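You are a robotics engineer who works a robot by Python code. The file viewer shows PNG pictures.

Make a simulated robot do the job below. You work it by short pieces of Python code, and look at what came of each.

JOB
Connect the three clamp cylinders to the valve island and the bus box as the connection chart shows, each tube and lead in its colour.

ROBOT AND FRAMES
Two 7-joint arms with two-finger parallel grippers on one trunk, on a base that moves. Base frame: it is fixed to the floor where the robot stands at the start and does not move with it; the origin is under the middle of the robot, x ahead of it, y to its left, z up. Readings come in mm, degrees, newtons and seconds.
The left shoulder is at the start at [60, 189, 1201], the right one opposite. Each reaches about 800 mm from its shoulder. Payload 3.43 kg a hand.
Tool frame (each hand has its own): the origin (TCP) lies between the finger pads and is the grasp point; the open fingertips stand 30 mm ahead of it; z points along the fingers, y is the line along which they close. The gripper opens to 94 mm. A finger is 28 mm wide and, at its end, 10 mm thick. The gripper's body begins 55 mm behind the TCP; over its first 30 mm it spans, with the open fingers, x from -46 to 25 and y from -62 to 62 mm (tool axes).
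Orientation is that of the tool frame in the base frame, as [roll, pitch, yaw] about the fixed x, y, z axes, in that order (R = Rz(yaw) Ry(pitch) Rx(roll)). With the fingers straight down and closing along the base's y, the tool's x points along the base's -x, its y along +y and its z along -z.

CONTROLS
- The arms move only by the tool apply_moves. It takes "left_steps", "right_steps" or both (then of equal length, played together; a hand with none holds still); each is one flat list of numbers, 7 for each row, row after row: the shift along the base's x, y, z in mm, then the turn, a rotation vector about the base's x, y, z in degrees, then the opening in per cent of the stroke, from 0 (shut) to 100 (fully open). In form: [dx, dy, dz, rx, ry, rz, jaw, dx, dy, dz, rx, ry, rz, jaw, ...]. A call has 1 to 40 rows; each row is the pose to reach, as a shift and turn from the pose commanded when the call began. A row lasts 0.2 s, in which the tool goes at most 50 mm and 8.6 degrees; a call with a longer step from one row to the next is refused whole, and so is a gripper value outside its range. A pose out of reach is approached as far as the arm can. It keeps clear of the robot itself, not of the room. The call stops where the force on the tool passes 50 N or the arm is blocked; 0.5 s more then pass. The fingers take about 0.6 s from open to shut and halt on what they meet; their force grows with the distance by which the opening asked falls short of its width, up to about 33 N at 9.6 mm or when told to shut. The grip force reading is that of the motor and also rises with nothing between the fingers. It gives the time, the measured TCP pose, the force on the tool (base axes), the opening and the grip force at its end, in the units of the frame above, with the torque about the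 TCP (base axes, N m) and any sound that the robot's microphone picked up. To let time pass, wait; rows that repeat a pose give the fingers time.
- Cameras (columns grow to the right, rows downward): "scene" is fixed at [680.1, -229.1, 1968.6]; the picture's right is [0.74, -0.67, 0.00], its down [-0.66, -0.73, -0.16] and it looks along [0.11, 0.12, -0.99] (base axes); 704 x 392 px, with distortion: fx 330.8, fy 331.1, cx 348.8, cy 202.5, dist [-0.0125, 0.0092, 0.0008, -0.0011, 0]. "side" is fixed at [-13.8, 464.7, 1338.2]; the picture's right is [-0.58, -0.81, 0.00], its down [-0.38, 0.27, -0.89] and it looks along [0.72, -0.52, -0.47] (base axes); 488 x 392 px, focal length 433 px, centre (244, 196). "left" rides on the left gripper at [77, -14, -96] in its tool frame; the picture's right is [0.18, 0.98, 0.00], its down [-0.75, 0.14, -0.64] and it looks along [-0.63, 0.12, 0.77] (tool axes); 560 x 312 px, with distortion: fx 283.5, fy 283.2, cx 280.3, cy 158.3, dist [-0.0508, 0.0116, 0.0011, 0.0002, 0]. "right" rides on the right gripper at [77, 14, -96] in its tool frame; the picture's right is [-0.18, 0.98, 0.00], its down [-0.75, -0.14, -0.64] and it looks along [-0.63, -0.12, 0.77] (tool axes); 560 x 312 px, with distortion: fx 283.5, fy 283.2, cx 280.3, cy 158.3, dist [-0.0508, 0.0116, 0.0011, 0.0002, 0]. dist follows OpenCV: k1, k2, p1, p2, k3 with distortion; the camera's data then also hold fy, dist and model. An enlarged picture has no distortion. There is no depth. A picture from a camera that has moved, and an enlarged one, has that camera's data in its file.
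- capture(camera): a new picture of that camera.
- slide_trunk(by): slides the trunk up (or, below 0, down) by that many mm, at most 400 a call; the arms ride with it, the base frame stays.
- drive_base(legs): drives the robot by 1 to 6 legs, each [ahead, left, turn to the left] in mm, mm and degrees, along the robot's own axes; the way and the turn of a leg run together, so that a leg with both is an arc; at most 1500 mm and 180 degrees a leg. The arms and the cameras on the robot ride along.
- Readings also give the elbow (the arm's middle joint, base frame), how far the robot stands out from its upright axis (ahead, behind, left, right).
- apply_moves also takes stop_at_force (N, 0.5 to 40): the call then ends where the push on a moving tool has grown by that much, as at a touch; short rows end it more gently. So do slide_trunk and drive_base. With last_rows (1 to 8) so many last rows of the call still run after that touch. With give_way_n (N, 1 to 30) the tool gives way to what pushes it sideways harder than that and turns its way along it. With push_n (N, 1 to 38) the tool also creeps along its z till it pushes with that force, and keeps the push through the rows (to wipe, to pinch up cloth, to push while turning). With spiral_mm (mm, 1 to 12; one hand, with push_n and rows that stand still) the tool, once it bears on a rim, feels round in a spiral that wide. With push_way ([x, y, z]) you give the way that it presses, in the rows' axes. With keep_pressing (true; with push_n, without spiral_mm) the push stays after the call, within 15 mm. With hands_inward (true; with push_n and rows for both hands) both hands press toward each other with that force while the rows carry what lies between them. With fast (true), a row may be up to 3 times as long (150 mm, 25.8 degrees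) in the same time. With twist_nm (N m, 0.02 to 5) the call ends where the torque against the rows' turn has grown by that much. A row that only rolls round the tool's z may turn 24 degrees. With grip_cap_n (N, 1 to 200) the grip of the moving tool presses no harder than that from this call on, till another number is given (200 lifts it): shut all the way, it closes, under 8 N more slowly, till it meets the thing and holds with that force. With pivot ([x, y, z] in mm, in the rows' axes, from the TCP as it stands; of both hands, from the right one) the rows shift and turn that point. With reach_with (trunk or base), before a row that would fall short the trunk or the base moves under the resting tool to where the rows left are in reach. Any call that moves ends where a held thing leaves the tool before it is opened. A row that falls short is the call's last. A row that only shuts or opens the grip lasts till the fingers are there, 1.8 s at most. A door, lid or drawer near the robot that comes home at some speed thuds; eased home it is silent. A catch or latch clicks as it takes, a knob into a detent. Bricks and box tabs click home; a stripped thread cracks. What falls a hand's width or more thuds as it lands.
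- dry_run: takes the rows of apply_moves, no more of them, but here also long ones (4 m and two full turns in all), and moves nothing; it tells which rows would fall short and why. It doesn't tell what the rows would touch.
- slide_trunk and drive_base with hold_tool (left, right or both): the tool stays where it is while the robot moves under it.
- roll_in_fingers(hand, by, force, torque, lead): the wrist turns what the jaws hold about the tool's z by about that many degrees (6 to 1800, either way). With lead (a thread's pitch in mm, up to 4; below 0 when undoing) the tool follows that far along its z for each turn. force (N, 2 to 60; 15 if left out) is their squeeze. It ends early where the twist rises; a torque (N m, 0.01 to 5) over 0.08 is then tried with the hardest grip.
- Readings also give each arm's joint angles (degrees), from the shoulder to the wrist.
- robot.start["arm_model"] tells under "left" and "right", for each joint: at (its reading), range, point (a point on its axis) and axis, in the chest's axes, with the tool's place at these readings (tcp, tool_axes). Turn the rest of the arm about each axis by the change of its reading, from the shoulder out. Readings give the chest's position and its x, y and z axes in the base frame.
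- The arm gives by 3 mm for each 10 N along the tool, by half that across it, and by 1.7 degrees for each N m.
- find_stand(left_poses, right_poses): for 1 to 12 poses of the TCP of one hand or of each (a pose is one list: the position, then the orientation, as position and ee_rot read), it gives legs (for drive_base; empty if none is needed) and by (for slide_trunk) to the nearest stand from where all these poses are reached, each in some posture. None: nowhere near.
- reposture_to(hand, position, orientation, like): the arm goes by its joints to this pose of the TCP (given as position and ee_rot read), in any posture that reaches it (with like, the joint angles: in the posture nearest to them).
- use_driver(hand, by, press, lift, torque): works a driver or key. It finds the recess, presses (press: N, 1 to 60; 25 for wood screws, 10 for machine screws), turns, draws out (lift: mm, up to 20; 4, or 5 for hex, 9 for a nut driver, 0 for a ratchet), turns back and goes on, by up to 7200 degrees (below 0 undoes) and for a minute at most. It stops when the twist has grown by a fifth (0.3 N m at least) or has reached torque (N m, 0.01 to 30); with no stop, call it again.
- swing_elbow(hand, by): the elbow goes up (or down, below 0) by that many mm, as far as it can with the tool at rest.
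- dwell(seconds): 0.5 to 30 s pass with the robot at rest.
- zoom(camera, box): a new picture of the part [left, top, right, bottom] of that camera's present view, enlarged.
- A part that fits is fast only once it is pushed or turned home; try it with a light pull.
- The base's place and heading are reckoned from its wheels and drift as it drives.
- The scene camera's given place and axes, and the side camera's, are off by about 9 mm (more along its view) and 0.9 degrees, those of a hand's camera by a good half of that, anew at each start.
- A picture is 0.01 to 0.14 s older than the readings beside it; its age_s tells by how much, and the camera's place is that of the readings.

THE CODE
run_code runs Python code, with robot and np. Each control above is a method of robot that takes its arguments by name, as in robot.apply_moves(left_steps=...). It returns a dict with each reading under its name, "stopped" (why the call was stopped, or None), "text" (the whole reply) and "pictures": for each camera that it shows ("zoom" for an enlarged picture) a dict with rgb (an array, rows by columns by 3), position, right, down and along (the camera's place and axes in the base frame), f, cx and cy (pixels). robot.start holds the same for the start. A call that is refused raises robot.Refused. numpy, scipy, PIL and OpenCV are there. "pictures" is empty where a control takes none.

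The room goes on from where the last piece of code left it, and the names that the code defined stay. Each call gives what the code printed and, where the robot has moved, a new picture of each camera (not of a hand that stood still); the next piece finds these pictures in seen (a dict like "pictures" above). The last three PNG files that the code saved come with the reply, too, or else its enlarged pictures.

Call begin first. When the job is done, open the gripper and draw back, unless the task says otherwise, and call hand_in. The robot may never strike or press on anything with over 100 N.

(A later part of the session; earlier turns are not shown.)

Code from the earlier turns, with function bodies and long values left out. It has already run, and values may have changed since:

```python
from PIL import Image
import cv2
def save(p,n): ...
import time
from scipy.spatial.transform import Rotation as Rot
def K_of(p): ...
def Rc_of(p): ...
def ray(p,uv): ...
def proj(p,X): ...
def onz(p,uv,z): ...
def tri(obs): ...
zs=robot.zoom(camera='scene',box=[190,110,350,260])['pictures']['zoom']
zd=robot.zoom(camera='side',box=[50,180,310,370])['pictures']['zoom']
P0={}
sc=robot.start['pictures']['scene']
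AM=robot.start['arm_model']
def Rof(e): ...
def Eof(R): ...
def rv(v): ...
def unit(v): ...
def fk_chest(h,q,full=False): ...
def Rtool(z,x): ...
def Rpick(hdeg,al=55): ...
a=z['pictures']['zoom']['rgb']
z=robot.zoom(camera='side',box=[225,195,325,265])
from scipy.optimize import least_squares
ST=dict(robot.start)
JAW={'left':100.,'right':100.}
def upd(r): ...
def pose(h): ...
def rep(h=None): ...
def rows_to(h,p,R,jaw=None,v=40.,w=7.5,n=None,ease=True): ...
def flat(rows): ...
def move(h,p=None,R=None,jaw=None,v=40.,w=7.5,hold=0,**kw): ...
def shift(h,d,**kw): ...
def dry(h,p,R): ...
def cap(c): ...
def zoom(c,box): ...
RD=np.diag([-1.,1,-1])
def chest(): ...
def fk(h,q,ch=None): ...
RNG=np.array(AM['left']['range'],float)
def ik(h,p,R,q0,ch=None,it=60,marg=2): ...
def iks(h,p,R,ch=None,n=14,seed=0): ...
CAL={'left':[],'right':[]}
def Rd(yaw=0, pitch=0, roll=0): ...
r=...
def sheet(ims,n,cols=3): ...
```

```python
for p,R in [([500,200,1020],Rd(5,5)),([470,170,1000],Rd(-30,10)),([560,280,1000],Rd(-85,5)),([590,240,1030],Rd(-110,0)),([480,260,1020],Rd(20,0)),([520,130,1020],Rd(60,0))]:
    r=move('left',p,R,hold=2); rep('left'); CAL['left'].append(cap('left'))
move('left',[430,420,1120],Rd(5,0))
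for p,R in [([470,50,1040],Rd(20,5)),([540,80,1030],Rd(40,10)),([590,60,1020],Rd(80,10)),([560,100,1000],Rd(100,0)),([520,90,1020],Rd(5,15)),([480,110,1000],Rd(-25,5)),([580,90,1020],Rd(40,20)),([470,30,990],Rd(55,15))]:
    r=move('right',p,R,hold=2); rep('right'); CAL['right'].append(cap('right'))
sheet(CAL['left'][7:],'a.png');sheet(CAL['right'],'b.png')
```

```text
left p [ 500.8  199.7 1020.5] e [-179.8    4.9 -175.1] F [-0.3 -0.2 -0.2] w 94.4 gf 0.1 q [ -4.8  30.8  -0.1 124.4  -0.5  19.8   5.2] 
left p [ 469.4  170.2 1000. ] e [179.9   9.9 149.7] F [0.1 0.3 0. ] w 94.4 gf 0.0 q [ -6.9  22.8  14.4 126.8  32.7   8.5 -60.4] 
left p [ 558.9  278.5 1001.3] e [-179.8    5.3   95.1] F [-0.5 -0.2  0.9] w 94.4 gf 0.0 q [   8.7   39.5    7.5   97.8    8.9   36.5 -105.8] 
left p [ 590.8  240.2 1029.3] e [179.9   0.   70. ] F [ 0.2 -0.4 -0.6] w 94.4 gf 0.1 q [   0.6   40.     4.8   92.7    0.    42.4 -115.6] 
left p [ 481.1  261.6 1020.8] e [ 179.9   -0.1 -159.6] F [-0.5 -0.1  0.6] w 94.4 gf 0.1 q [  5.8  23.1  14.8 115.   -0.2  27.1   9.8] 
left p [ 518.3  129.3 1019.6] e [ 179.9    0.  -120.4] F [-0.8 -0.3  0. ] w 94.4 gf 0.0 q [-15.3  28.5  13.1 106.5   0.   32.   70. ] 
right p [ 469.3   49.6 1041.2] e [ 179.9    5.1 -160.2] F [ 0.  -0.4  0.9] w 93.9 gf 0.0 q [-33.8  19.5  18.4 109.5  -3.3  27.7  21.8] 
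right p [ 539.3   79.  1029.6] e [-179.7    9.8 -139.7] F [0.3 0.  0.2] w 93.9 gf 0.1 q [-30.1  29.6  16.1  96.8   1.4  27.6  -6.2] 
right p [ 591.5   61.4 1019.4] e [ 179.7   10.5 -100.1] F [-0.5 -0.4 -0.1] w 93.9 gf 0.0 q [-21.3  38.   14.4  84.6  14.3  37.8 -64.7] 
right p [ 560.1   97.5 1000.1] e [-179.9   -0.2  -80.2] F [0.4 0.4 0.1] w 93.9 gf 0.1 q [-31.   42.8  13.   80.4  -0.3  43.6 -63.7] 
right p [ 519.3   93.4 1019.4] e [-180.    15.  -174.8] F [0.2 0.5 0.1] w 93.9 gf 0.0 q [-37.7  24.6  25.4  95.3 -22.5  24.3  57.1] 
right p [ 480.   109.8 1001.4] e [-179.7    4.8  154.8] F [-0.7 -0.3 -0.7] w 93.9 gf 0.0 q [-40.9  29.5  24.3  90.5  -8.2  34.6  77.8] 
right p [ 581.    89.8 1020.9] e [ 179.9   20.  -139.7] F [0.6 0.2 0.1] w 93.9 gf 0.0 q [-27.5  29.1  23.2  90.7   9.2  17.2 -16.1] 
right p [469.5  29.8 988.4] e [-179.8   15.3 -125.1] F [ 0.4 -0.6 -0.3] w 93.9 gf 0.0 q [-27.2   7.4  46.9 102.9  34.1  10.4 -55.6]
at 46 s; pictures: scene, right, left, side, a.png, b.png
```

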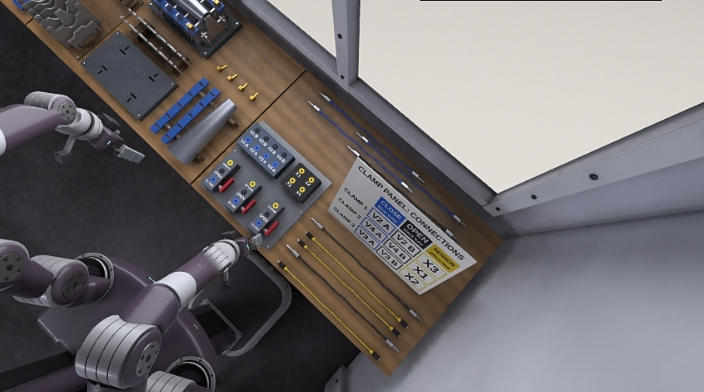

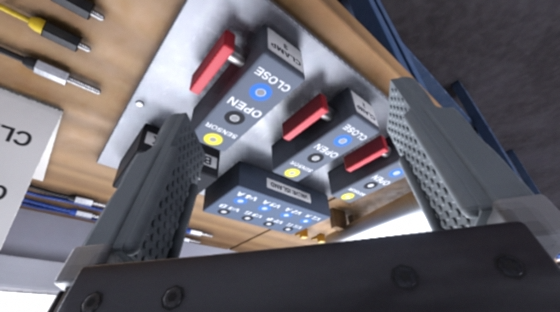

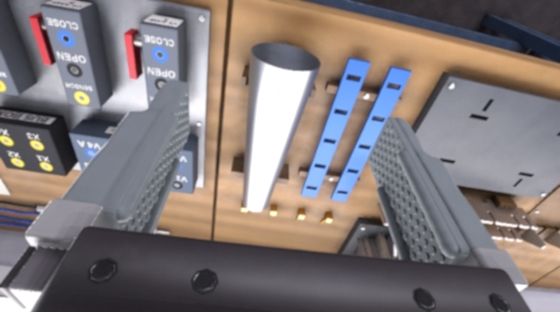

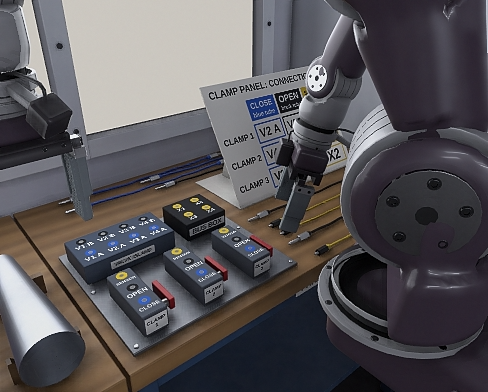

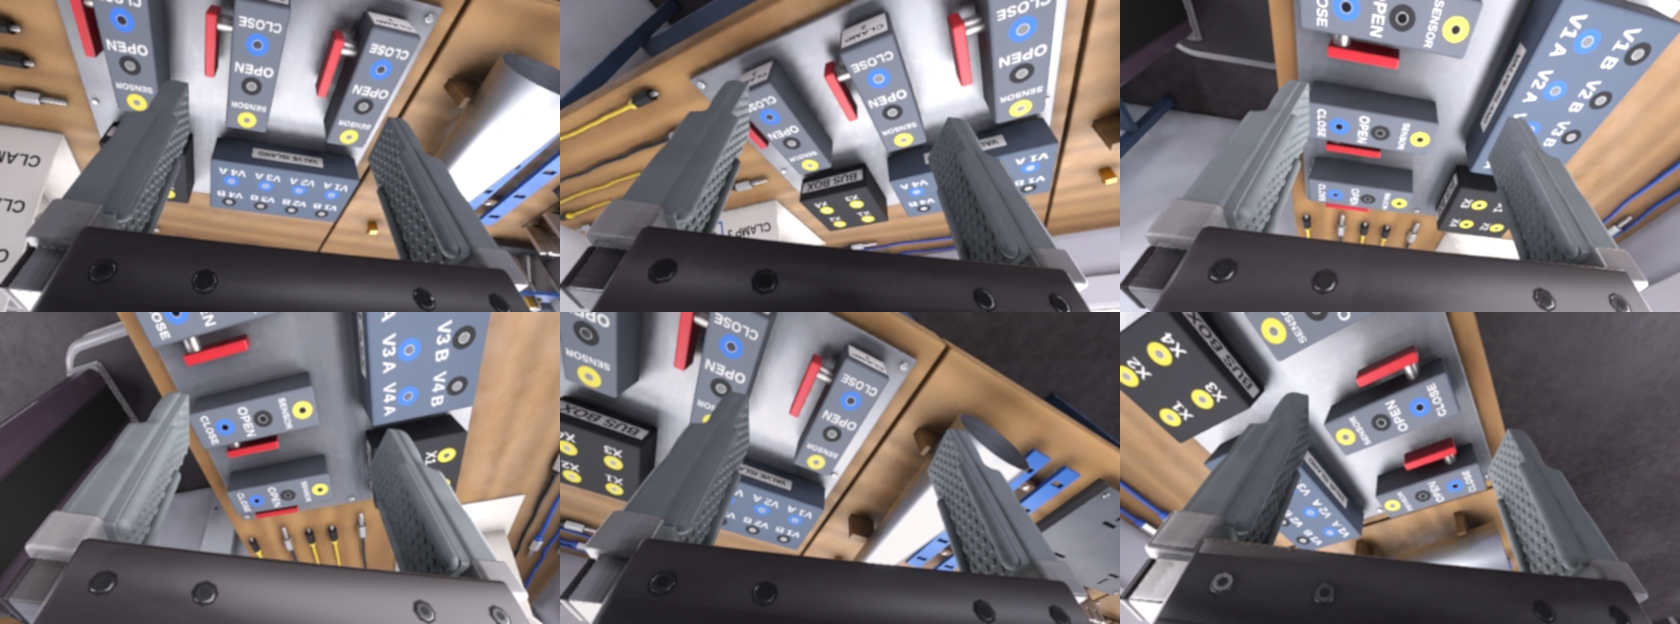

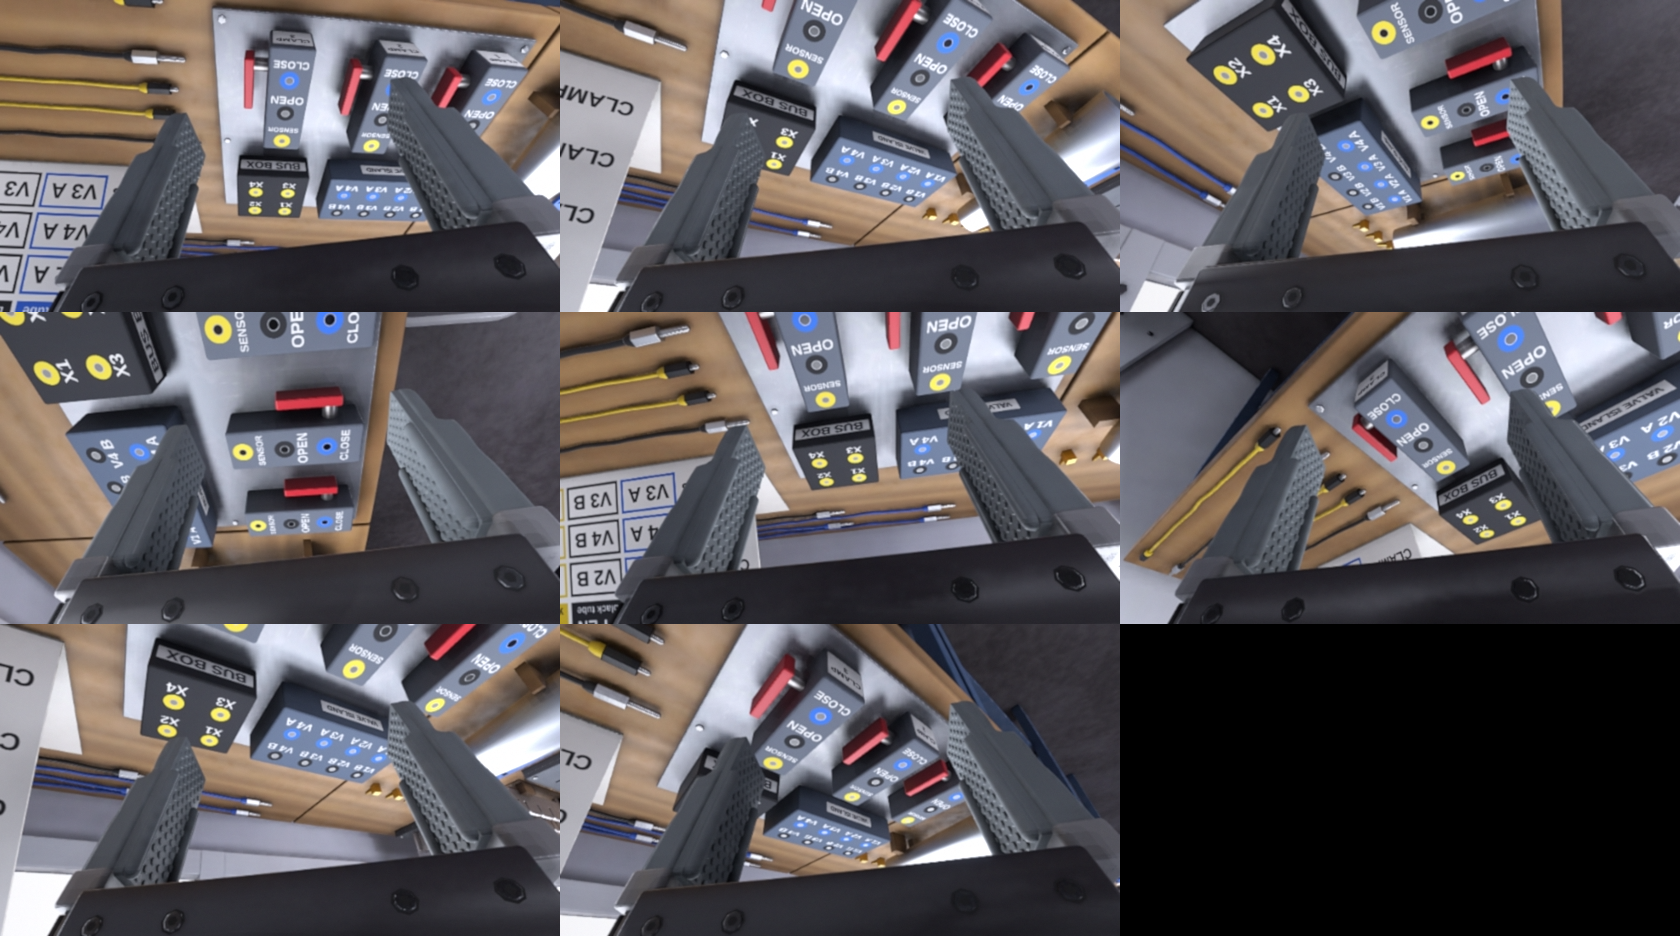

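```python
PORT={k:v.copy() for k,v in P0.items() if not k.startswith('scr')}
def pcol(k): return 'y' if (k[0]=='X' or k[-1]=='s') else ('b' if k[-1] in 'cA' else 'k')
CC={c:np.zeros(6) for c in('left','right','scene','side')}
def corr(p,c,x=None):
    x=CC[c] if x is None else x
    q=dict(p); R=Rc_of(p); U,_,Vt=np.linalg.svd(R); R=U@Vt
    q['position']=np.array(p['position'])+R@x[:3]; R2=R@rv(x[3:6])
    q['right'],q['down'],q['along']=R2.T; return q
def rect(p,C,half=20,res=0.5,ax=(1,0,0),ay=(0,1,0),halfy=None):
    halfy=half if halfy is None else halfy
    g=np.arange(-half,half+1e-6,res); gy=np.arange(-halfy,halfy+1e-6,res); X,Y=np.meshgrid(g,gy)
    P=np.array(C)+X.reshape(-1,1)*np.array(ax)+Y.reshape(-1,1)*np.array(ay)
    uv=proj(p,P).reshape(len(gy),len(g),2).astype(np.float32)
    return cv2.remap(p['rgb'],uv[...,0]-PO,uv[...,1]-PO,cv2.INTER_CUBIC)
PO=0.5
def score(im,c):
    f=im.astype(np.float32)
    if c=='y': return np.minimum(f[...,0],f[...,1])-f[...,2]
    if c=='b': return f[...,2]-f[...,0]
    return -f.mean(2)
def findring(p,k,C=None,srch=14,ro=9.5,ri=4.7):
    C=PORT[k] if C is None else C
    c=(C-p['position'])@Rc_of(p)
    if c[2]<40 or abs(c[0]/c[2])>1.3 or abs(c[1]/c[2])>0.8: return None
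    res=.5;im=rect(p,C,12+srch,res);s=score(im,pcol(k))
    g=np.arange(-12,12.01,res);r=np.hypot(*np.meshgrid(g,g));T=cv2.GaussianBlur(((r<ro)&(r>ri)).astype(np.float32),(0,0),1.6)
    m=cv2.matchTemplate(s,T,cv2.TM_CCOEFF_NORMED);j,i=np.unravel_index(m.argmax(),m.shape)
    if not(0<i<m.shape[1]-1 and 0<j<m.shape[0]-1): return None
    sub=lambda a,b,c_:0.5*(a-c_)/(a-2*b+c_)
    X=C+np.array([(i+sub(*m[j,i-1:i+2]))*res-srch,(j+sub(*m[j-1:j+2,i]))*res-srch,0])
    uv=proj(p,X)[0];H,W=p['rgb'].shape[:2]
    if not(10<uv[0]<W-10 and 10<uv[1]<H-10): return None
    return X,uv,float(m.max())
VIEWS=[('left',p) for p in CAL['left']]+[('right',p) for p in CAL['right']]+[('scene',zs),('side',zd)]
def detect(srch,th):
    O=[]
    for vi,(c,p) in enumerate(VIEWS):
        pc=corr(p,c)
        for k in PORT:
            f=findring(pc,k,srch=srch) if (pcol(k)!='k' or srch<6) else None
            if f and f[2]>(th if pcol(k)!='k' else .6): O.append((vi,k,f[1],f[2]))
    return O
def BA(O):
    keys=sorted({o[1] for o in O});cs=list(CC);nv=len(VIEWS)
    x0=np.r_[np.concatenate([CC[c] for c in cs]),np.concatenate([PORT[k] for k in keys]),np.zeros(6*nv)]
    by={vi:[o for o in O if o[0]==vi] for vi in range(nv)}
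    def f(x,ret=False):
        cc={c:x[6*i:6*i+6] for i,c in enumerate(cs)};P={k:x[24+3*i:27+3*i] for i,k in enumerate(keys)};dv=x[24+3*len(keys):].reshape(nv,6);r=[]
        for vi,os in by.items():
            if not os: continue
            c,p=VIEWS[vi];pc=corr(p,c,cc[c]+dv[vi])
            r.append(((proj(pc,[P[o[1]] for o in os])-np.array([o[2] for o in os]))/0.3).ravel())
        r=np.concatenate(r)
        if ret: return cc,P,dv,r*.3
        return np.r_[r,(dv/np.array([.3,.3,.3,.08,.08,.08])).ravel(),np.concatenate([cc[c]/np.array([8,8,8,1,1,1]) for c in cs])]
    s=least_squares(f,x0,loss='soft_l1',max_nfev=15);return f(s.x,True)
np.set_printoptions(precision=2)
for srch,th in((14,.8),(5,.85)):
    O=detect(srch,th);cc,P,dv,r=BA(O);CC.update(cc);PORT.update(P)
    print(len(O),'rms',r.std(),np.median(abs(r)),dv.std(0));print(CC)
    for n in '123': PORT['C%so'%n]=(PORT['C%sc'%n]+PORT['C%ss'%n])/2 if srch>6 else PORT['C%so'%n]
    if srch>6:
        for n in '1234': PORT['V%sB'%n]=PORT['V%sA'%n]+np.array([44.8,4,0])
for k in PORT: print(k,PORT[k],sum(o[1]==k for o in O))
```

```text
141 rms 1.3656713043829132 0.3768872319319456 [0.13 0.19 0.16 0.62 0.44 0.15]
{'left': array([-1.09,  0.2 ,  2.12,  0.35, -1.42, -0.23]), 'right': array([-0.77, -0.29,  0.31,  0.38, -1.45, -0.83]), 'scene': array([ 0.03,  0.03, -0.08, -0.08, -0.08,  0.51]), 'side': array([ 0.11,  0.09,  0.08,  0.04,  0.02, -0.19])}
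171 rms 0.8285053572565734 0.26328618509411683 [0.1  0.13 0.11 0.38 0.17 0.09]
{'left': array([-1.78, -0.05,  2.9 ,  0.32, -1.5 , -0.53]), 'right': array([-1.21, -0.31,  0.55,  0.27, -1.45, -1.01]), 'scene': array([ 0.1 ,  0.1 , -0.24, -0.06, -0.1 ,  0.51]), 'side': array([ 0.19,  0.22,  0.16,  0.03,  0.01, -0.18])}
C1c [513.96 279.63 866.64] 4
C1o [554.45 283.14 866.87] 4
C1s [594.49 286.81 867.05] 6
C2c [522.44 169.55 867.64] 5
C2o [562.97 172.67 867.76] 6
C2s [602.94 176.14 867.6 ] 8
C3c [532.05  56.99 867.01] 4
C3o [571.52  61.07 868.28] 8
C3s [610.91  65.01 869.18] 9
V1A [692.63 307.84 868.52] 10
V2A [695.83 263.43 869.05] 10
V3A [699.98 219.54 869.01] 9
V4A [703.95 174.97 868.88] 11
V1B [737.82 311.44 868.64] 11
V2B [741.11 267.01 869.13] 12
V3B [745.1  222.6  869.27] 12
V4B [749.17 178.32 869.13] 12
X1 [755.68  94.31 870.6 ] 8
X2 [759.23  48.14 870.83] 5
X3 [710.32  91.33 869.88] 9
X4 [713.84  44.28 870.46] 8
at 46 s; pictures: none, as the robot has not moved
```

```python
i=0
for vi in range(len(VIEWS)):
    os=[o for o in O if o[0]==vi]; rr=r[i:i+2*len(os)].reshape(-1,2); i+=2*len(os)
    c,p=VIEWS[vi]
    s=''
    if 'tcp' in p:
        T,R=p['tcp']; s=str(R.T@(p['position']-T))+str(R.T@p['along']*100)
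    print(vi,c,dv[vi],s,[(o[1],round(float(np.linalg.norm(e)),1),round(o[3],2)) for o,e in zip(os,rr) if np.linalg.norm(e)>0.9],len(os))
```

```text
0 left [-0.08 -0.14 -0.25  0.44 -0.06 -0.01] [ 76.14 -14.57 -95.19][-63.21  11.49  76.64] [('C3o', 1.6, 0.61), ('V1B', 1.0, 0.82)] 11
1 left [-0.15  0.11  0.35 -0.21 -0.07 -0.21] [ 76.35 -14.43 -94.92][-63.14  11.59  76.67] [('C2s', 1.6, 0.94), ('C3s', 3.6, 0.92), ('V1A', 1.2, 0.91), ('V2A', 1.1, 0.91), ('X1', 1.2, 0.89)] 10
2 left [-0.08 -0.12 -0.08  0.33 -0.25  0.04] [ 76.34 -13.2  -95.66][-63.19  11.9   76.58] [('X2', 3.0, 0.93)] 1
3 left [-0.08 -0.15  0.11  0.31 -0.01 -0.16] [ 77.9  -13.92 -97.13][-63.11  11.84  76.65] [] 11
4 left [-0.17 -0.05 -0.    0.06 -0.38 -0.08] [ 76.25 -13.21 -96.19][-62.99  11.9   76.75] [] 7
5 left [ 0.17  0.22  0.1  -0.84  0.27  0.1 ] [ 76.08 -14.15 -97.  ][-62.92  11.93  76.8 ] [('V3B', 1.1, 0.87)] 4
6 left [-0.1   0.14  0.17 -0.66 -0.13 -0.08] [ 76.19 -15.66 -96.12][-63.12  11.83  76.66] [] 6
7 left [-0.06 -0.2  -0.02  0.36  0.13  0.  ] [ 77.39 -15.5  -96.01][-63.21  11.64  76.61] [('C2c', 2.6, 0.97), ('C2o', 1.9, 0.89), ('C2s', 1.2, 0.93), ('C3c', 1.0, 0.95), ('C3s', 1.2, 0.94)] 14
8 left [-0.16  0.01 -0.05 -0.12  0.03  0.08] [ 76.15 -15.53 -95.75][-63.01  11.92  76.73] [('C1s', 2.5, 0.92), ('C2c', 2.5, 0.96), ('C2o', 1.9, 0.88), ('C2s', 1.2, 0.92), ('V1B', 1.2, 0.67)] 11
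9 left [ 0.22  0.26  0.12 -0.92  0.34  0.11] [ 75.86 -13.28 -95.77][-63.05  11.93  76.69] [('C1s', 3.3, 0.93)] 6
10 left [ 0.  0.  0. -0.  0.  0.] [ 76.38 -14.54 -96.23][-63.11  11.74  76.67] [] 0
11 left [ 0.02 -0.26  0.12  0.67  0.16  0.03] [ 77.16 -14.94 -94.29][-63.14  11.59  76.67] [('C1o', 1.4, 0.91), ('C3o', 3.8, 0.87)] 5
12 left [ 0. -0.  0.  0. -0.  0.] [ 76.57 -14.38 -95.83][-63.    12.    76.73] [] 0
13 right [-0.11  0.12  0.15 -0.2  -0.34  0.1 ] [ 76.72  13.61 -94.97][-63.12 -11.72  76.67] [('C2o', 1.0, 0.63), ('C3o', 1.3, 0.9), ('X3', 1.5, 0.88), ('X4', 1.4, 0.88)] 7
14 right [-0.16 -0.07 -0.06  0.05  0.01 -0.06] [ 77.39  14.74 -95.44][-63.16 -11.89  76.62] [('C2s', 2.8, 0.93), ('C3o', 4.8, 0.9), ('C3s', 2.3, 0.95), ('V1B', 1.1, 0.7)] 13
15 right [ 0.1  -0.15 -0.    0.25  0.1   0.14] [ 78.27  14.94 -96.71][-63.18 -11.68  76.64] [('X4', 5.0, 0.95)] 1
16 right [-0.  0.  0.  0.  0.  0.] [ 76.03  14.02 -96.66][-63.02 -11.8   76.74] [] 0
17 right [-0.11  0.13  0.07 -0.25 -0.15  0.01] [ 75.99  14.1  -97.49][-63.13 -11.86  76.64] [('C3s', 1.7, 0.94), ('V4A', 0.9, 0.93), ('X2', 1.0, 0.87)] 6
18 right [ 0. -0.  0. -0. -0. -0.] [ 76.43  15.73 -95.11][-63.03 -11.98  76.7 ] [] 0
19 right [-0.11  0.07  0.03 -0.1   0.01 -0.13] [ 77.46  14.9  -96.06][-63.1  -12.03  76.64] [('C1s', 2.1, 0.92), ('C2s', 4.4, 0.95), ('V1A', 0.9, 0.87), ('V4A', 1.0, 0.94), ('V1B', 1.3, 0.7), ('X2', 1.1, 0.93)] 14
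20 right [ 0.08 -0.11 -0.03  0.38  0.21 -0.04] [ 76.48  14.26 -96.55][-63.03 -11.9   76.72] [] 2
21 scene [ 0.05  0.05 -0.11  0.   -0.    0.01]  [('C3c', 2.1, 0.98), ('C3o', 1.3, 0.75), ('C3s', 1.0, 0.94), ('X4', 1.1, 0.95)] 21
22 side [ 0.06  0.09  0.06  0.   -0.    0.  ]  [('C1c', 1.3, 0.97)] 21
at 46 s; pictures: none, as the robot has not moved
```

```python
def BA(O,sp=.3,sr=.05,loss='linear'):
    keys=sorted({o[1] for o in O});cs=list(CC);nv=len(VIEWS)
    x0=np.r_[np.concatenate([CC[c] for c in cs]),np.concatenate([PORT[k] for k in keys]),np.zeros(6*nv)]
    by={vi:[o for o in O if o[0]==vi] for vi in range(nv)}
    def f(x,ret=False):
        cc={c:x[6*i:6*i+6] for i,c in enumerate(cs)};P={k:x[24+3*i:27+3*i] for i,k in enumerate(keys)};dv=x[24+3*len(keys):].reshape(nv,6);r=[]
        for vi,os in by.items():
            if not os: continue
            c,p=VIEWS[vi];pc=corr(p,c,cc[c]+dv[vi])
            r.append(((proj(pc,[P[o[1]] for o in os])-np.array([o[2] for o in os]))/0.3).ravel())
        r=np.concatenate(r)
        if ret: return cc,P,dv,r*.3
        return np.r_[r,(dv/np.array([sp]*3+[sr]*3)).ravel(),np.concatenate([cc[c]/np.array([8,8,8,1,1,1]) for c in cs])]
    x=x0.copy();n=sum(len(v) for v in by.values())*2
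    for it in range(6):
        r0=f(x);J=np.array([(f(x+1e-3*e)-r0)/1e-3 for e in np.eye(len(x))]).T
        w=np.ones(len(r0))
        if it>1: w[:n]=1/np.sqrt(1+(r0[:n]/2)**2)
        x=x-np.linalg.lstsq(J*w[:,None],r0*w,rcond=None)[0]
    return f(x,True)
for srch,th in((20,.85),(10,.87),(3,.87)):
    O=detect(srch,th);cc,P,dv,r=BA(O);CC.update(cc);PORT.update(P)
    print(len(O),'rms',r.std(),np.median(abs(r)),dv.std(0));print(CC)
    for n in '123': PORT['C%so'%n]=(PORT['C%sc'%n]+PORT['C%ss'%n])/2 if srch>6 else PORT['C%so'%n]
    if srch>6:
        for n in '1234': PORT['V%sB'%n]=PORT['V%sA'%n]+np.array([44.8,4,0])
for k in PORT: print(k,PORT[k],sum(o[1]==k for o in O))
```

```text
205 rms 0.09801892176545644 0.04587608017248357 [0.24 0.3  0.18 0.04 0.04 0.02]
{'left': array([-3.3 , -4.37,  6.34, -0.01, -0.05, -0.09]), 'right': array([-5.8 , -2.81,  9.04, -0.1 ,  0.6 , -0.31]), 'scene': array([-4.19, -1.61,  7.64,  0.05, -0.4 ,  0.64]), 'side': array([-0.3 ,  0.31,  8.54, -0.24, -0.43, -0.03])}
195 rms 0.08951138277187302 0.046516143517806086 [0.24 0.3  0.18 0.04 0.04 0.02]
{'left': array([-3.33, -4.36,  6.36, -0.  , -0.04, -0.1 ]), 'right': array([-5.8 , -2.87,  9.06, -0.1 ,  0.6 , -0.31]), 'scene': array([-3.86, -1.35,  7.79,  0.06, -0.41,  0.63]), 'side': array([-0.4 ,  0.39,  8.47, -0.24, -0.43, -0.04])}
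303 rms 0.09013405089400287 0.04842916449888435 [0.25 0.32 0.22 0.04 0.04 0.03]
{'left': array([-3.33, -4.48,  6.35, -0.02, -0.04, -0.08]), 'right': array([-5.88, -2.78,  9.01, -0.08,  0.61, -0.3 ]), 'scene': array([-3.14, -1.8 ,  7.95,  0.04, -0.45,  0.63]), 'side': array([-0.12,  0.32,  8.66, -0.25, -0.45, -0.02])}
C1c [511.53 286.61 870.19] 12
C1o [551.39 289.71 870.25] 13
C1s [590.93 293.08 870.15] 13
C2c [520.32 177.4  870.24] 13
C2o [560.21 180.66 870.16] 18
C2s [599.78 183.87 870.11] 18
C3c [529.14  68.18 870.23] 10
C3o [569.12  71.4  870.14] 12
C3s [608.64  74.62 870.11] 17
V1A [689.34 314.06 870.11] 12
V2A [692.9  270.38 870.1 ] 17
V3A [696.42 226.68 870.07] 15
V4A [699.96 182.96 870.08] 18
V1B [734.11 317.69 870.15] 15
V2B [737.75 273.98 870.  ] 17
V3B [741.31 230.3  870.01] 17
V4B [744.79 186.56 870.04] 16
X1 [751.28 104.13 870.08] 15
X2 [755.14  58.33 870.  ] 7
X3 [706.59 100.51 870.06] 16
X4 [710.34  54.8  870.03] 12
at 46 s; pictures: none, as the robot has not moved
```

```python
import pickle
pickle.dump((CC,PORT),open('cal.pk','wb'))
def ccap(c): return corr(cap(c),c)
def czoom(c,box): return corr(zoom(c,box),c)
BASEP={'scene':corr(robot.start['pictures']['scene'],'scene'),'side':corr(robot.start['pictures']['side'],'side')}
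def zat(c,X,half_mm=40,minpx=0):
    p=BASEP[c] if c in BASEP else ccap(c)
    uv=proj(p,X)[0]; d=(np.array(X)-p['position'])@p['along']; H,W=p['rgb'].shape[:2]
    hy=min(max(half_mm*p['f']/d,H/12,minpx),H/2-1); hx=hy*W/H
    u=np.clip(uv[0],hx,W-hx);v=np.clip(uv[1],hy,H-hy)
    return czoom(c,[u-hx,v-hy,u+hx,v+hy])
move('right',[520,-110,930],Rd(5,0),hold=2);rep('right')
a=zat('right',[555,-80,825],60); b=zat('scene',[580,-80,825],60); c=zat('side',pose('right')[0],50); d=zat('side',pose('left')[0],50)
sheet([a,b,c,d],'a.png',2)
```

```text
right p [ 519.9 -110.2  930.1] e [ 179.8   -0.2 -174.9] F [ 0.4 -0.1 -0.5] w 93.9 gf 0.1 q [ -6.1  38.3  18.  109.7   0.9  14.2   5.2]
at 48 s; pictures: scene, right, side, a.png
```

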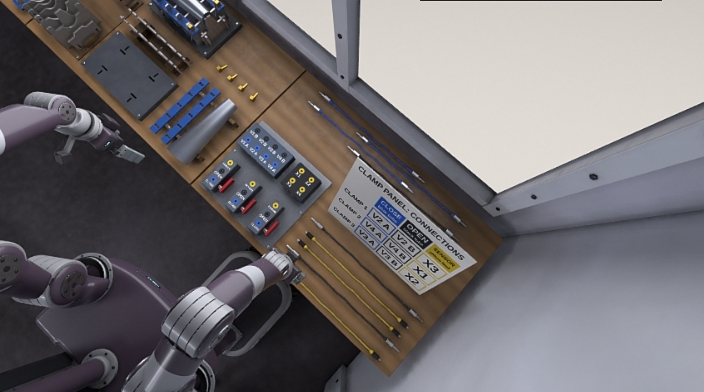

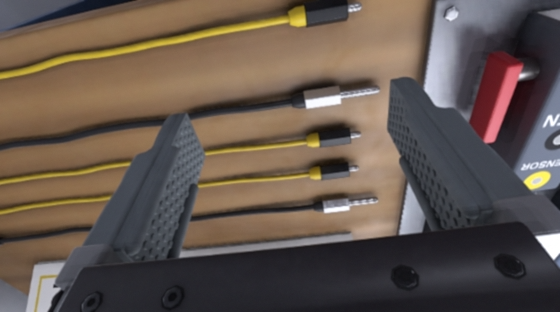

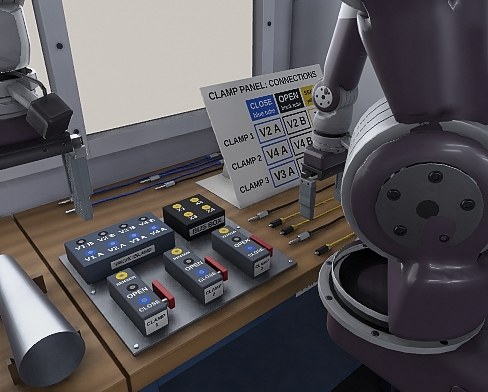

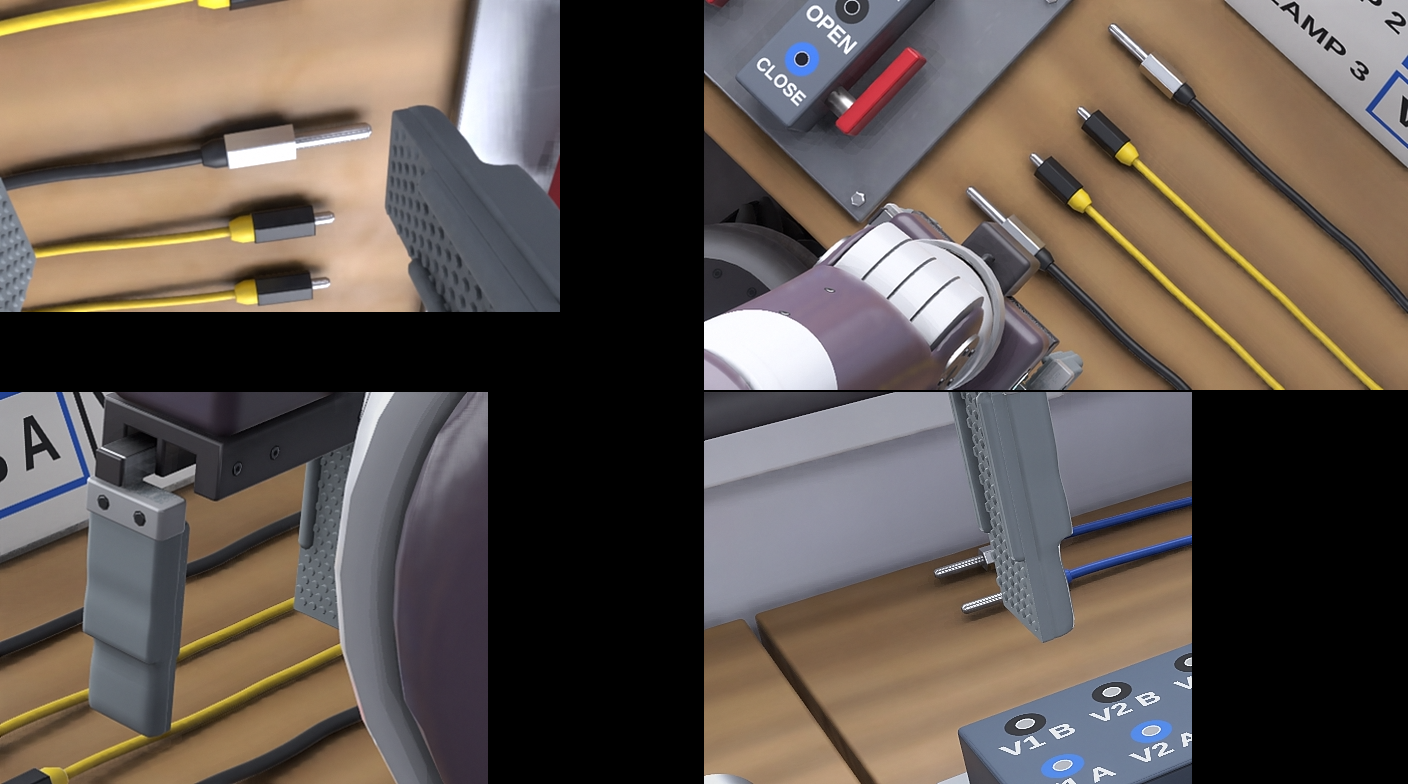

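```python
for n,o in dict(k1=[(a,(371,129)),(b,(967-704,188))],y2=[(a,(334,217)),(b,(1032-704,155))],y3=[(a,(330,283)),(b,(1078-704,108))],
   k1r=[(a,(201,157)),(b,(1049-704,267))],y2r=[(a,(230,231)),(b,(1088-704,208))],y3r=[(a,(235,292)),(b,(1135-704,162))]).items(): print(n,tri(o))
def top(p,C,half=40,res=0.16,halfy=None,step=10):
    # picture: up = +x, left = +y ; half along y, halfy along x
    halfy=half if halfy is None else halfy
    im=np.ascontiguousarray(rect(p,C,half,res,ax=(0,-1,0),ay=(-1,0,0),halfy=halfy))
    for y in range(int(np.ceil((C[1]-half)/step))*step,int(C[1]+half)+1,step):
        u=int(round((C[1]+half-y)/res));cv2.line(im,(u,0),(u,8),(0,255,0),1);cv2.putText(im,str(y),(u-12,20),0,.36,(0,255,0),1)
        for x in range(int(np.ceil((C[0]-halfy)/step))*step,int(C[0]+halfy)+1,step):
            v=int(round((C[0]+halfy-x)/res));cv2.circle(im,(u,v),1,(0,255,0),-1)
    for x in range(int(np.ceil((C[0]-halfy)/step))*step,int(C[0]+halfy)+1,step):
        v=int(round((C[0]+halfy-x)/res));cv2.putText(im,str(x),(2,v+4),0,.36,(0,255,0),1)
    return im
e=zat('side',[590,-70,825],30);f_=zat('right',[590,-70,825],20);g=zat('right',[548,-70,825],20)
sheet([top(b,[610,-75,827],55,halfy=35),e,f_,g],'a.png',2)
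```

```text
k1 (array([544.93, -42.93, 825.63]), [1.0, 1.0])
y2 (array([584.81, -53.79, 826.11]), [0.5, 0.5])
y3 (array([622.4 , -52.  , 826.92]), [0.8, 0.8])
k1r (array([ 549.87, -108.74,  828.28]), [0.7, 0.7])
y2r (array([588.31, -98.5 , 826.07]), [0.5, 0.5])
y3r (array([625.68, -97.11, 825.24]), [0.5, 0.5])
at 48 s; pictures: a.png
```

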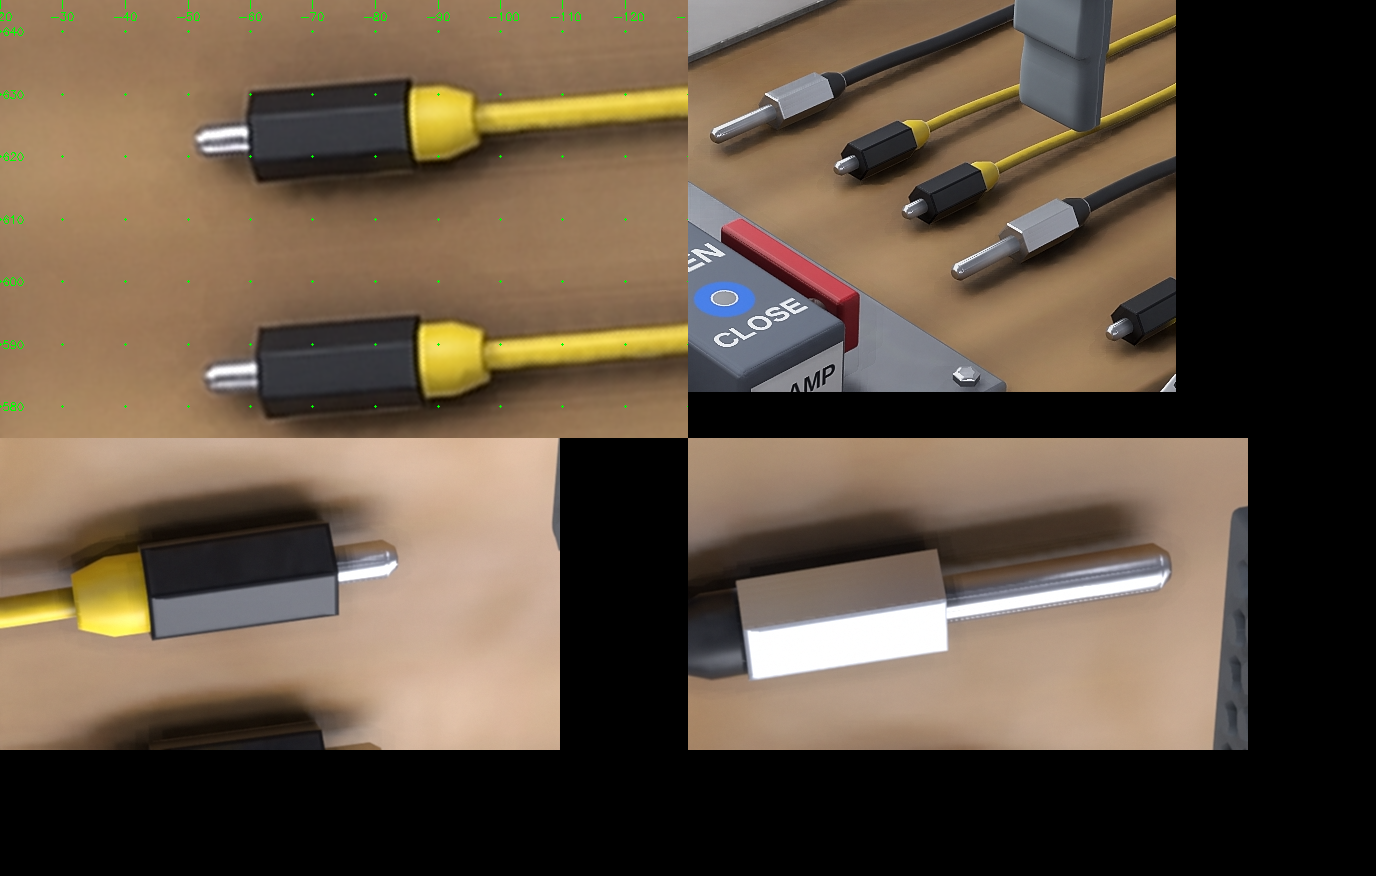

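```python
np.set_printoptions(precision=1)
AL=60.
def Rins(hdeg,al=AL):
    h=np.array([np.cos(np.radians(hdeg)),np.sin(np.radians(hdeg)),0]);a=np.radians(al);up=np.array([0,0,1.])
    x=-up*np.cos(a)+h*np.sin(a); z=-up*np.sin(a)-h*np.cos(a); return Rtool(z,x)
GT=np.array([-9.,0,27])
def chb(bx,by,bz,hd=5): return np.array([bx,by,bz]),rv([0,0,hd])
def margin(q): return np.minimum(q-RNG[:,0],RNG[:,1]-q).min()
def best(h,G,R,ch,n=8):
    s=iks(h,np.array(G)-R@GT,R,ch,n)
    return max(s,key=margin) if s else None
T={'pickA490':([490,-95,826],Rpick(95,AL)),'pickA670':([670,-80,826],Rpick(95,AL)),'pickB':([560,-350,826],Rpick(-85,AL)),
'X2left':([755,58,895],Rins(95)),'V2Bleft':([738,274,895],Rins(95)),'V2Bdiag':([738,274,895],Rins(140)),'C3sback':([609,75,895],Rins(185)),'C1cback':([512,287,895],Rins(185)),'C1cright':([512,287,895],Rins(275))}
t0=time.time()
for n,(G,R) in T.items():
    for h in('left','right'):
        s=''
        for bx,by in((100,0),(200,-200),(200,0),(200,200),(200,400)):
            q=best(h,G,R,chb(bx,by,1170),5); s+=' | %d,%d '%(bx,by)+('--' if q is None else str(q.round().astype(int)))
        print(n,h,s)
print(time.time()-t0)
```

```text
pickA490 left  | 100,0 -- | 200,-200 [-52  45  89  11 148 -90 159] | 200,0 -- | 200,200 -- | 200,400 --
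pickA490 right  | 100,0 -- | 200,-200 [-17  62  26 110 -65 -66 161] | 200,0 [  30   67   16  115 -109  -52  160] | 200,200 -- | 200,400 --
pickA670 left  | 100,0 -- | 200,-200 [-36  89   4  46 136 -88 148] | 200,0 -- | 200,200 -- | 200,400 --
pickA670 right  | 100,0 -- | 200,-200 -- | 200,0 -- | 200,200 -- | 200,400 --
pickB left  | 100,0 [-46  89  15  27  93  37  60] | 200,-200 [-31  35  85  41 109  52  22] | 200,0 [-54  67  36  47 125  38  29] | 200,200 -- | 200,400 --
pickB right  | 100,0 [  1  40  87  24 105 -64 147] | 200,-200 [-35  48  55  66 130 -67 170] | 200,0 [ -1  25  93  53  96 -61 169] | 200,200 [ 38  32  87  45  62 -51 163] | 200,400 [ 59  62  56  25  58 -32 143]
X2left left  | 100,0 -- | 200,-200 [  16   69    4   59 -147  -62   55] | 200,0 [  -6   62    6   71 -136  -46   64] | 200,200 [ -28   61   34   26 -145  -50   97] | 200,400 --
X2left right  | 100,0 -- | 200,-200 -- | 200,0 -- | 200,200 [-14  50  33  53 145 -58 -53] | 200,400 [  9  45  34  63 134 -43 -64]
V2Bleft left  | 100,0 -- | 200,-200 -- | 200,0 [  18   66    6   62 -147  -61   52] | 200,200 [  -5   58   10   76 -135  -45   60] | 200,400 [ -27   69   -3   69 -135  -39   83]
V2Bleft right  | 100,0 -- | 200,-200 -- | 200,0 -- | 200,200 -- | 200,400 [-17  66  -7  85 143 -52 -46]
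V2Bdiag left  | 100,0 [  13   54   41   29 -143  -45   98] | 200,-200 [  37   72   -2   61 -141  -52   73] | 200,0 [  17   50   12   91 -113  -28   57] | 200,200 [-11  46  15  97 -79 -17  47] | 200,400 [-36  51  19  75  41   7 -49]
V2Bdiag right  | 100,0 -- | 200,-200 -- | 200,0 -- | 200,200 [-37  50  32  53 139 -49 -69] | 200,400 [-15  24  56  70 117 -29 -63]
C3sback left  | 100,0 [-26  40  20 103  49 -17 -26] | 200,-200 [ 11  18  46 114 -12 -27   1] | 200,0 [-33  19  46 109  40 -25  -8] | 200,200 [-58  36  36  81 111 -27 -59] | 200,400 [-70  84   3  24 148 -61 -96]
C3sback right  | 100,0 [-33  27  52  72 103 -16 -73] | 200,-200 [-60  51  27  59 133 -36 -83] | 200,0 [-45  35  25 111  60 -24 -17] | 200,200 [ -8  16  47 121   7 -34   1] | 200,400 [ 41  19  45 112 -45 -27   5]
C1cback left  | 100,0 [ 14  19  45 112 -15 -26   2] | 200,-200 [ 58  29  34 107 -76 -26  21] | 200,0 [ 24  10  54 126 -19 -40  -7] | 200,200 [-44  17  46 127  34 -38  12] | 200,400 [-70  29  37  96 101 -29 -35]
C1cback right  | 100,0 [-60  54  24  56 135 -38 -85] | 200,-200 -- | 200,0 [-71  49  25  69 130 -38 -68] | 200,200 [-61  16  51 103  78 -27 -19] | 200,400 [-22  11  56 133  15 -49  10]
C1cright left  | 100,0 [ -9  24  53  76 133 -43 -41] | 200,-200 [ 26  41  15 116  79 -27 -17] | 200,0 [-11   7  66  93 123 -36 -26] | 200,200 [-44  46   8 112 147 -41 -15] | 200,400 --
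C1cright right  | 100,0 [ -40   44   48   41 -138  -35   97] | 200,-200 -- | 200,0 [ -49   27   60   55 -125  -23   91] | 200,200 [-26  24  39 110 -76 -28  13] | 200,400 [  17   20   44  115 -110  -31    3]
5.330409049987793
at 48 s; pictures: none, as the robot has not moved
```

```python
def improve(h,p,R,q,ch,n=25):
    rs=np.random.RandomState(1);b=q.copy()
    cost=lambda q:np.sum(np.exp(-np.minimum(q-RNG[:,0],RNG[:,1]-q)/10))
    for i in range(n):
        q2,ok=ik(h,p,R,b+rs.randn(7)*np.array([0,12,12,12,0,0,0]),ch,it=20)
        if ok and cost(q2)<cost(b): b=q2
    return b
def best(h,G,R,ch=None,n=12,sign=0):
    p=np.array(G)-R@GT; s=iks(h,p,R,ch,n)
    if sign: s=[q for q in s if np.sign(q[5])==sign]
    if not s: return None
    return improve(h,p,R,max(s,key=margin),ch,12)
for bx,by in((150,0),(200,0),(150,-120),(200,-120),(200,-250)):
  for bz in(1200,1080,980):
    s=''
    for G in([490,-95,826],[590,-80,826],[670,-80,826]):
        q=best('right',G,Rpick(95,AL),chb(bx,by,bz),14); s+=' | '+('--' if q is None else str(q.round().astype(int)))
    print(bx,by,bz,s)
```

```text
150 0 1200  | [  26   79    3  109 -110  -56  169] | [  19   56   62   39 -119  -69 -156] | [  16   77   30   41 -120  -73 -147]
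150 0 1080  | [  26   14   76   75 -123  -68 -165] | [  19   31   61   60 -120  -71 -153] | [  16   51   40   52 -121  -75 -143]
150 0 980  | [  26    5   55   98 -125  -71 -159] | [  19   20   49   77 -122  -75 -147] | [  16   38   34   64 -122  -79 -138]
200 0 1200  | [  30   75   12  113 -108  -52  158] | [  21   46   76   40 -119  -67 -162] | [  18   62   54   37 -119  -71 -153]
200 0 1080  | [  30   51   13  129 -113  -54  167] | [  21   22   70   68 -120  -69 -159] | [  18   37   57   54 -121  -73 -148]
200 0 980  | [  30   -1   57  108 -126  -69 -165] | [  21   13   51   90 -122  -72 -154] | [  18   28   41   75 -122  -76 -144]
150 -120 1200  | [  3  77   6 111 -84 -60 163] | [   1   54   66   39 -103  -63 -155] | [   2   74   34   41 -108  -65 -145]
150 -120 1080  | [   3   10   78   78 -100  -61 -165] | [   1   29   63   62 -105  -64 -151] | [   2   48   44   52 -110  -67 -140]
150 -120 980  | [   3    2   56  102 -103  -63 -158] | [   1   20   45   84 -107  -65 -145] | [   2   37   34   67 -112  -69 -134]
200 -120 1200  | [  2  72  19 113 -79 -62 153] | [   0   44   78   42  -99  -61 -162] | [   1   60   55   40 -105  -64 -152]
200 -120 1080  | [  2  45  23 128 -83 -61 162] | [   0   20   71   70 -101  -62 -158] | [   1   36   57   58 -107  -65 -147]
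200 -120 980  | [   2   -6   60  112 -100  -61 -164] | [   0   11   51   92 -104  -63 -151] | [   1   26   41   77 -109  -66 -141]
200 -250 1200  | [-27  76   8 112 -57 -68 164] | [ -20   50   70   39  -82  -55 -157] | [ -16   67   47   37  -93  -57 -145]
200 -250 1080  | [ -26    8   81   79  -71  -55 -167] | [ -20   26   67   64  -85  -55 -152] | [ -16   42   50   55  -95  -57 -141]
200 -250 980  | [ -26    0   58  103  -75  -53 -159] | [ -20   17   49   85  -89  -54 -145] | [ -16   33   36   73  -99  -57 -135]
at 48 s; pictures: none, as the robot has not moved
```

```python
move('right',[480,-150,1100],None)
r=upd(robot.drive_base(legs=[[80,-50,0]]));print(r['stopped'],r['robot x, y, heading'])
move('left',[470,400,1150],Rd(5,0))
r=upd(robot.slide_trunk(by=-110));print(r['stopped'],r['chest position']);rep()
def repo(h,p,R,like=None):
    kw={} if like is None else dict(like=[float(x) for x in like])
    r=upd(robot.reposture_to(hand=h,position=[float(x) for x in p],orientation=[float(x) for x in Eof(R)],**kw))
    if r['stopped']: print('STOPPED',r['stopped'])
    return r
R=Rpick(95,AL);G=np.array([490,-90,900.]);q=best('right',G,R,n=20,sign=-1);print(q)
q2=best('right',[490,-90,826],R,n=20,sign=-1);print(q2)
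```

```text
None [189.9, -41.5, 4.9]
None [186.7, -38.7, 1096.4]
left p [ 466.   399.5 1041.8] e [-179.7    0.  -174.9] F [-0.6  0.2  0.3] w 94.4 gf 0.1 q [ 41.1   9.6   8.9 111.    0.2  50.6 -41.1] 
right p [ 567.3 -194.   989.4] e [ 179.9   -0.2 -174.8] F [-0.5 -0.6 -0.7] w 93.9 gf 0.1 q [ -0.1  10.    9.7 123.1   0.3  37.2  -0.4] 
[  19.6   -1.8   71.6   96.5 -116.2  -65.4 -165.7]
[  19.6   53.    14.9  126.4 -101.   -56.2  163.8]
at 54 s; pictures: scene, right, left, side
```

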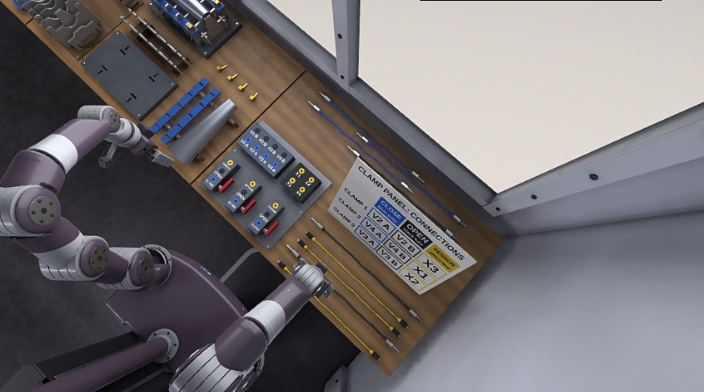

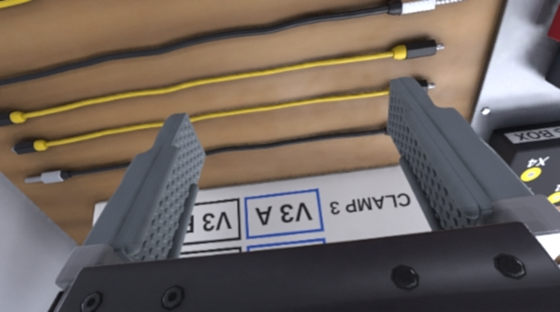

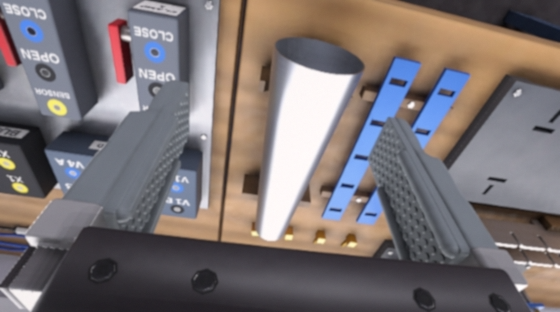

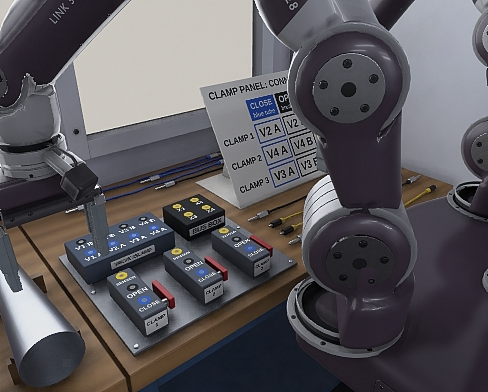

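```python
def preview(h,q1,q0=None,n=8):
    q0=np.array(ST[h+'_joint angles']) if q0 is None else q0
    for t in np.linspace(0,1,n+1):
        T,R=fk(h,q0+(np.array(q1)-q0)*t); print(round(t,2),'tip',(T+30*R[:,2]).round(),'cam',(T+R@[77,0,-96]).round(),'wrist',(T-205*R[:,2]).round(),'z',(R[:,2]*10).round())
R=Rpick(95,AL);G=np.array([570,-110,980.]);q=best('right',G,R,n=20,sign=-1);print(q);preview('right',q)
# drift: world(true) -> odometry frame, from the ports seen by a hand camera
def register(views,srch=10,th=.86):
    A=[];B=[]
    for p in views:
        for k in PORT:
            if pcol(k)=='k': continue
            f=findring(p,k,C=W(PORT[k]),srch=srch)
            if f and f[2]>th:
                o,v=ray(p,f[1])
                if -v[2]>.45: A.append(PORT[k]);B.append(f[0])
    A=np.array(A);B=np.array(B)
    return A,B
DR=np.zeros(3)
def W(X):
    c=np.array([630,180,0.]);return (np.array(X,float)-c)@rv([0,0,DR[2]]).T+c+np.array([DR[0],DR[1],0])
A,B=register([ccap('left')]);print(B-A)
```

```text
[  19.4   11.3   40.1  100.1 -121.1  -72.5 -151.8]
0.0 tip [ 565. -194.  962.] cam [ 488. -201. 1088.] wrist [ 565. -195. 1197.] z [  0.   0. -10.]
0.12 tip [ 627. -229.  959.] cam [ 535. -262. 1071.] wrist [ 572. -207. 1187.] z [  2.  -1. -10.]
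0.25 tip [ 682. -240.  967.] cam [ 598. -301. 1072.] wrist [ 578. -221. 1176.] z [ 4. -1. -9.]
0.38 tip [ 723. -228.  977.] cam [ 660. -307. 1085.] wrist [ 582. -234. 1165.] z [ 6.  0. -8.]
0.5 tip [ 742. -199.  985.] cam [ 704. -282. 1101.] wrist [ 586. -248. 1154.] z [ 7.  2. -7.]
0.62 tip [ 733. -162.  987.] cam [ 716. -237. 1113.] wrist [ 588. -263. 1142.] z [ 6.  4. -7.]
0.75 tip [ 699. -127.  986.] cam [ 692. -193. 1118.] wrist [ 589. -277. 1130.] z [ 5.  6. -6.]
0.88 tip [ 641. -105.  984.] cam [ 640. -168. 1117.] wrist [ 589. -291. 1117.] z [ 2.  8. -6.]
1.0 tip [ 569. -103.  986.] cam [ 575. -173. 1116.] wrist [ 587. -306. 1104.] z [-1.  9. -5.]
[[1.1 1.6 0. ]
 [1.2 1.5 0. ]
 [1.3 1.4 0. ]]
at 54 s; pictures: none, as the robot has not moved
```

```python
DR[:2]=(B-A).mean(0)[:2]
move('right',[510,-180,1010],None,jaw=30)
R=Rpick(95,AL);G=np.array([540,-110,990.]);q=best('right',G,R,n=20,sign=-1);print(q)
r=repo('right',G-R@GT,R,q);rep('right')
a=zat('scene',[624,-75,826],40)
def goG(h,G,R,**kw): return move(h,np.array(G,float)-R@GT,R,**kw)
goG('right',[625,-80,880],R,hold=2);rep('right')
b=zat('right',[624,-75,826],30)
sheet([top(a,[624,-75,826],45,halfy=25),top(b,[624,-75,826],45,halfy=25),b],'a.png',2)
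```

```text
[  20.8    7.2   38.3  108.3 -121.6  -71.8 -154.2]
right p [ 541.  -128.6 1011.8] e [-179.6  -59.9   94.7] F [-0.1  0.1 -0.8] w 28.7 gf 0.1 q [  20.8    9.2   32.8  112.3 -121.6  -71.5 -154.5] 
right p [626.5 -98.4 901.2] e [179.6 -60.   95.3] F [-0.2 -0.4 -0.7] w 28.7 gf 0.1 q [  13.1   35.1   35.3   88.5 -113.2  -66.7 -157.8]
at 59 s; pictures: scene, right, side, a.png
```

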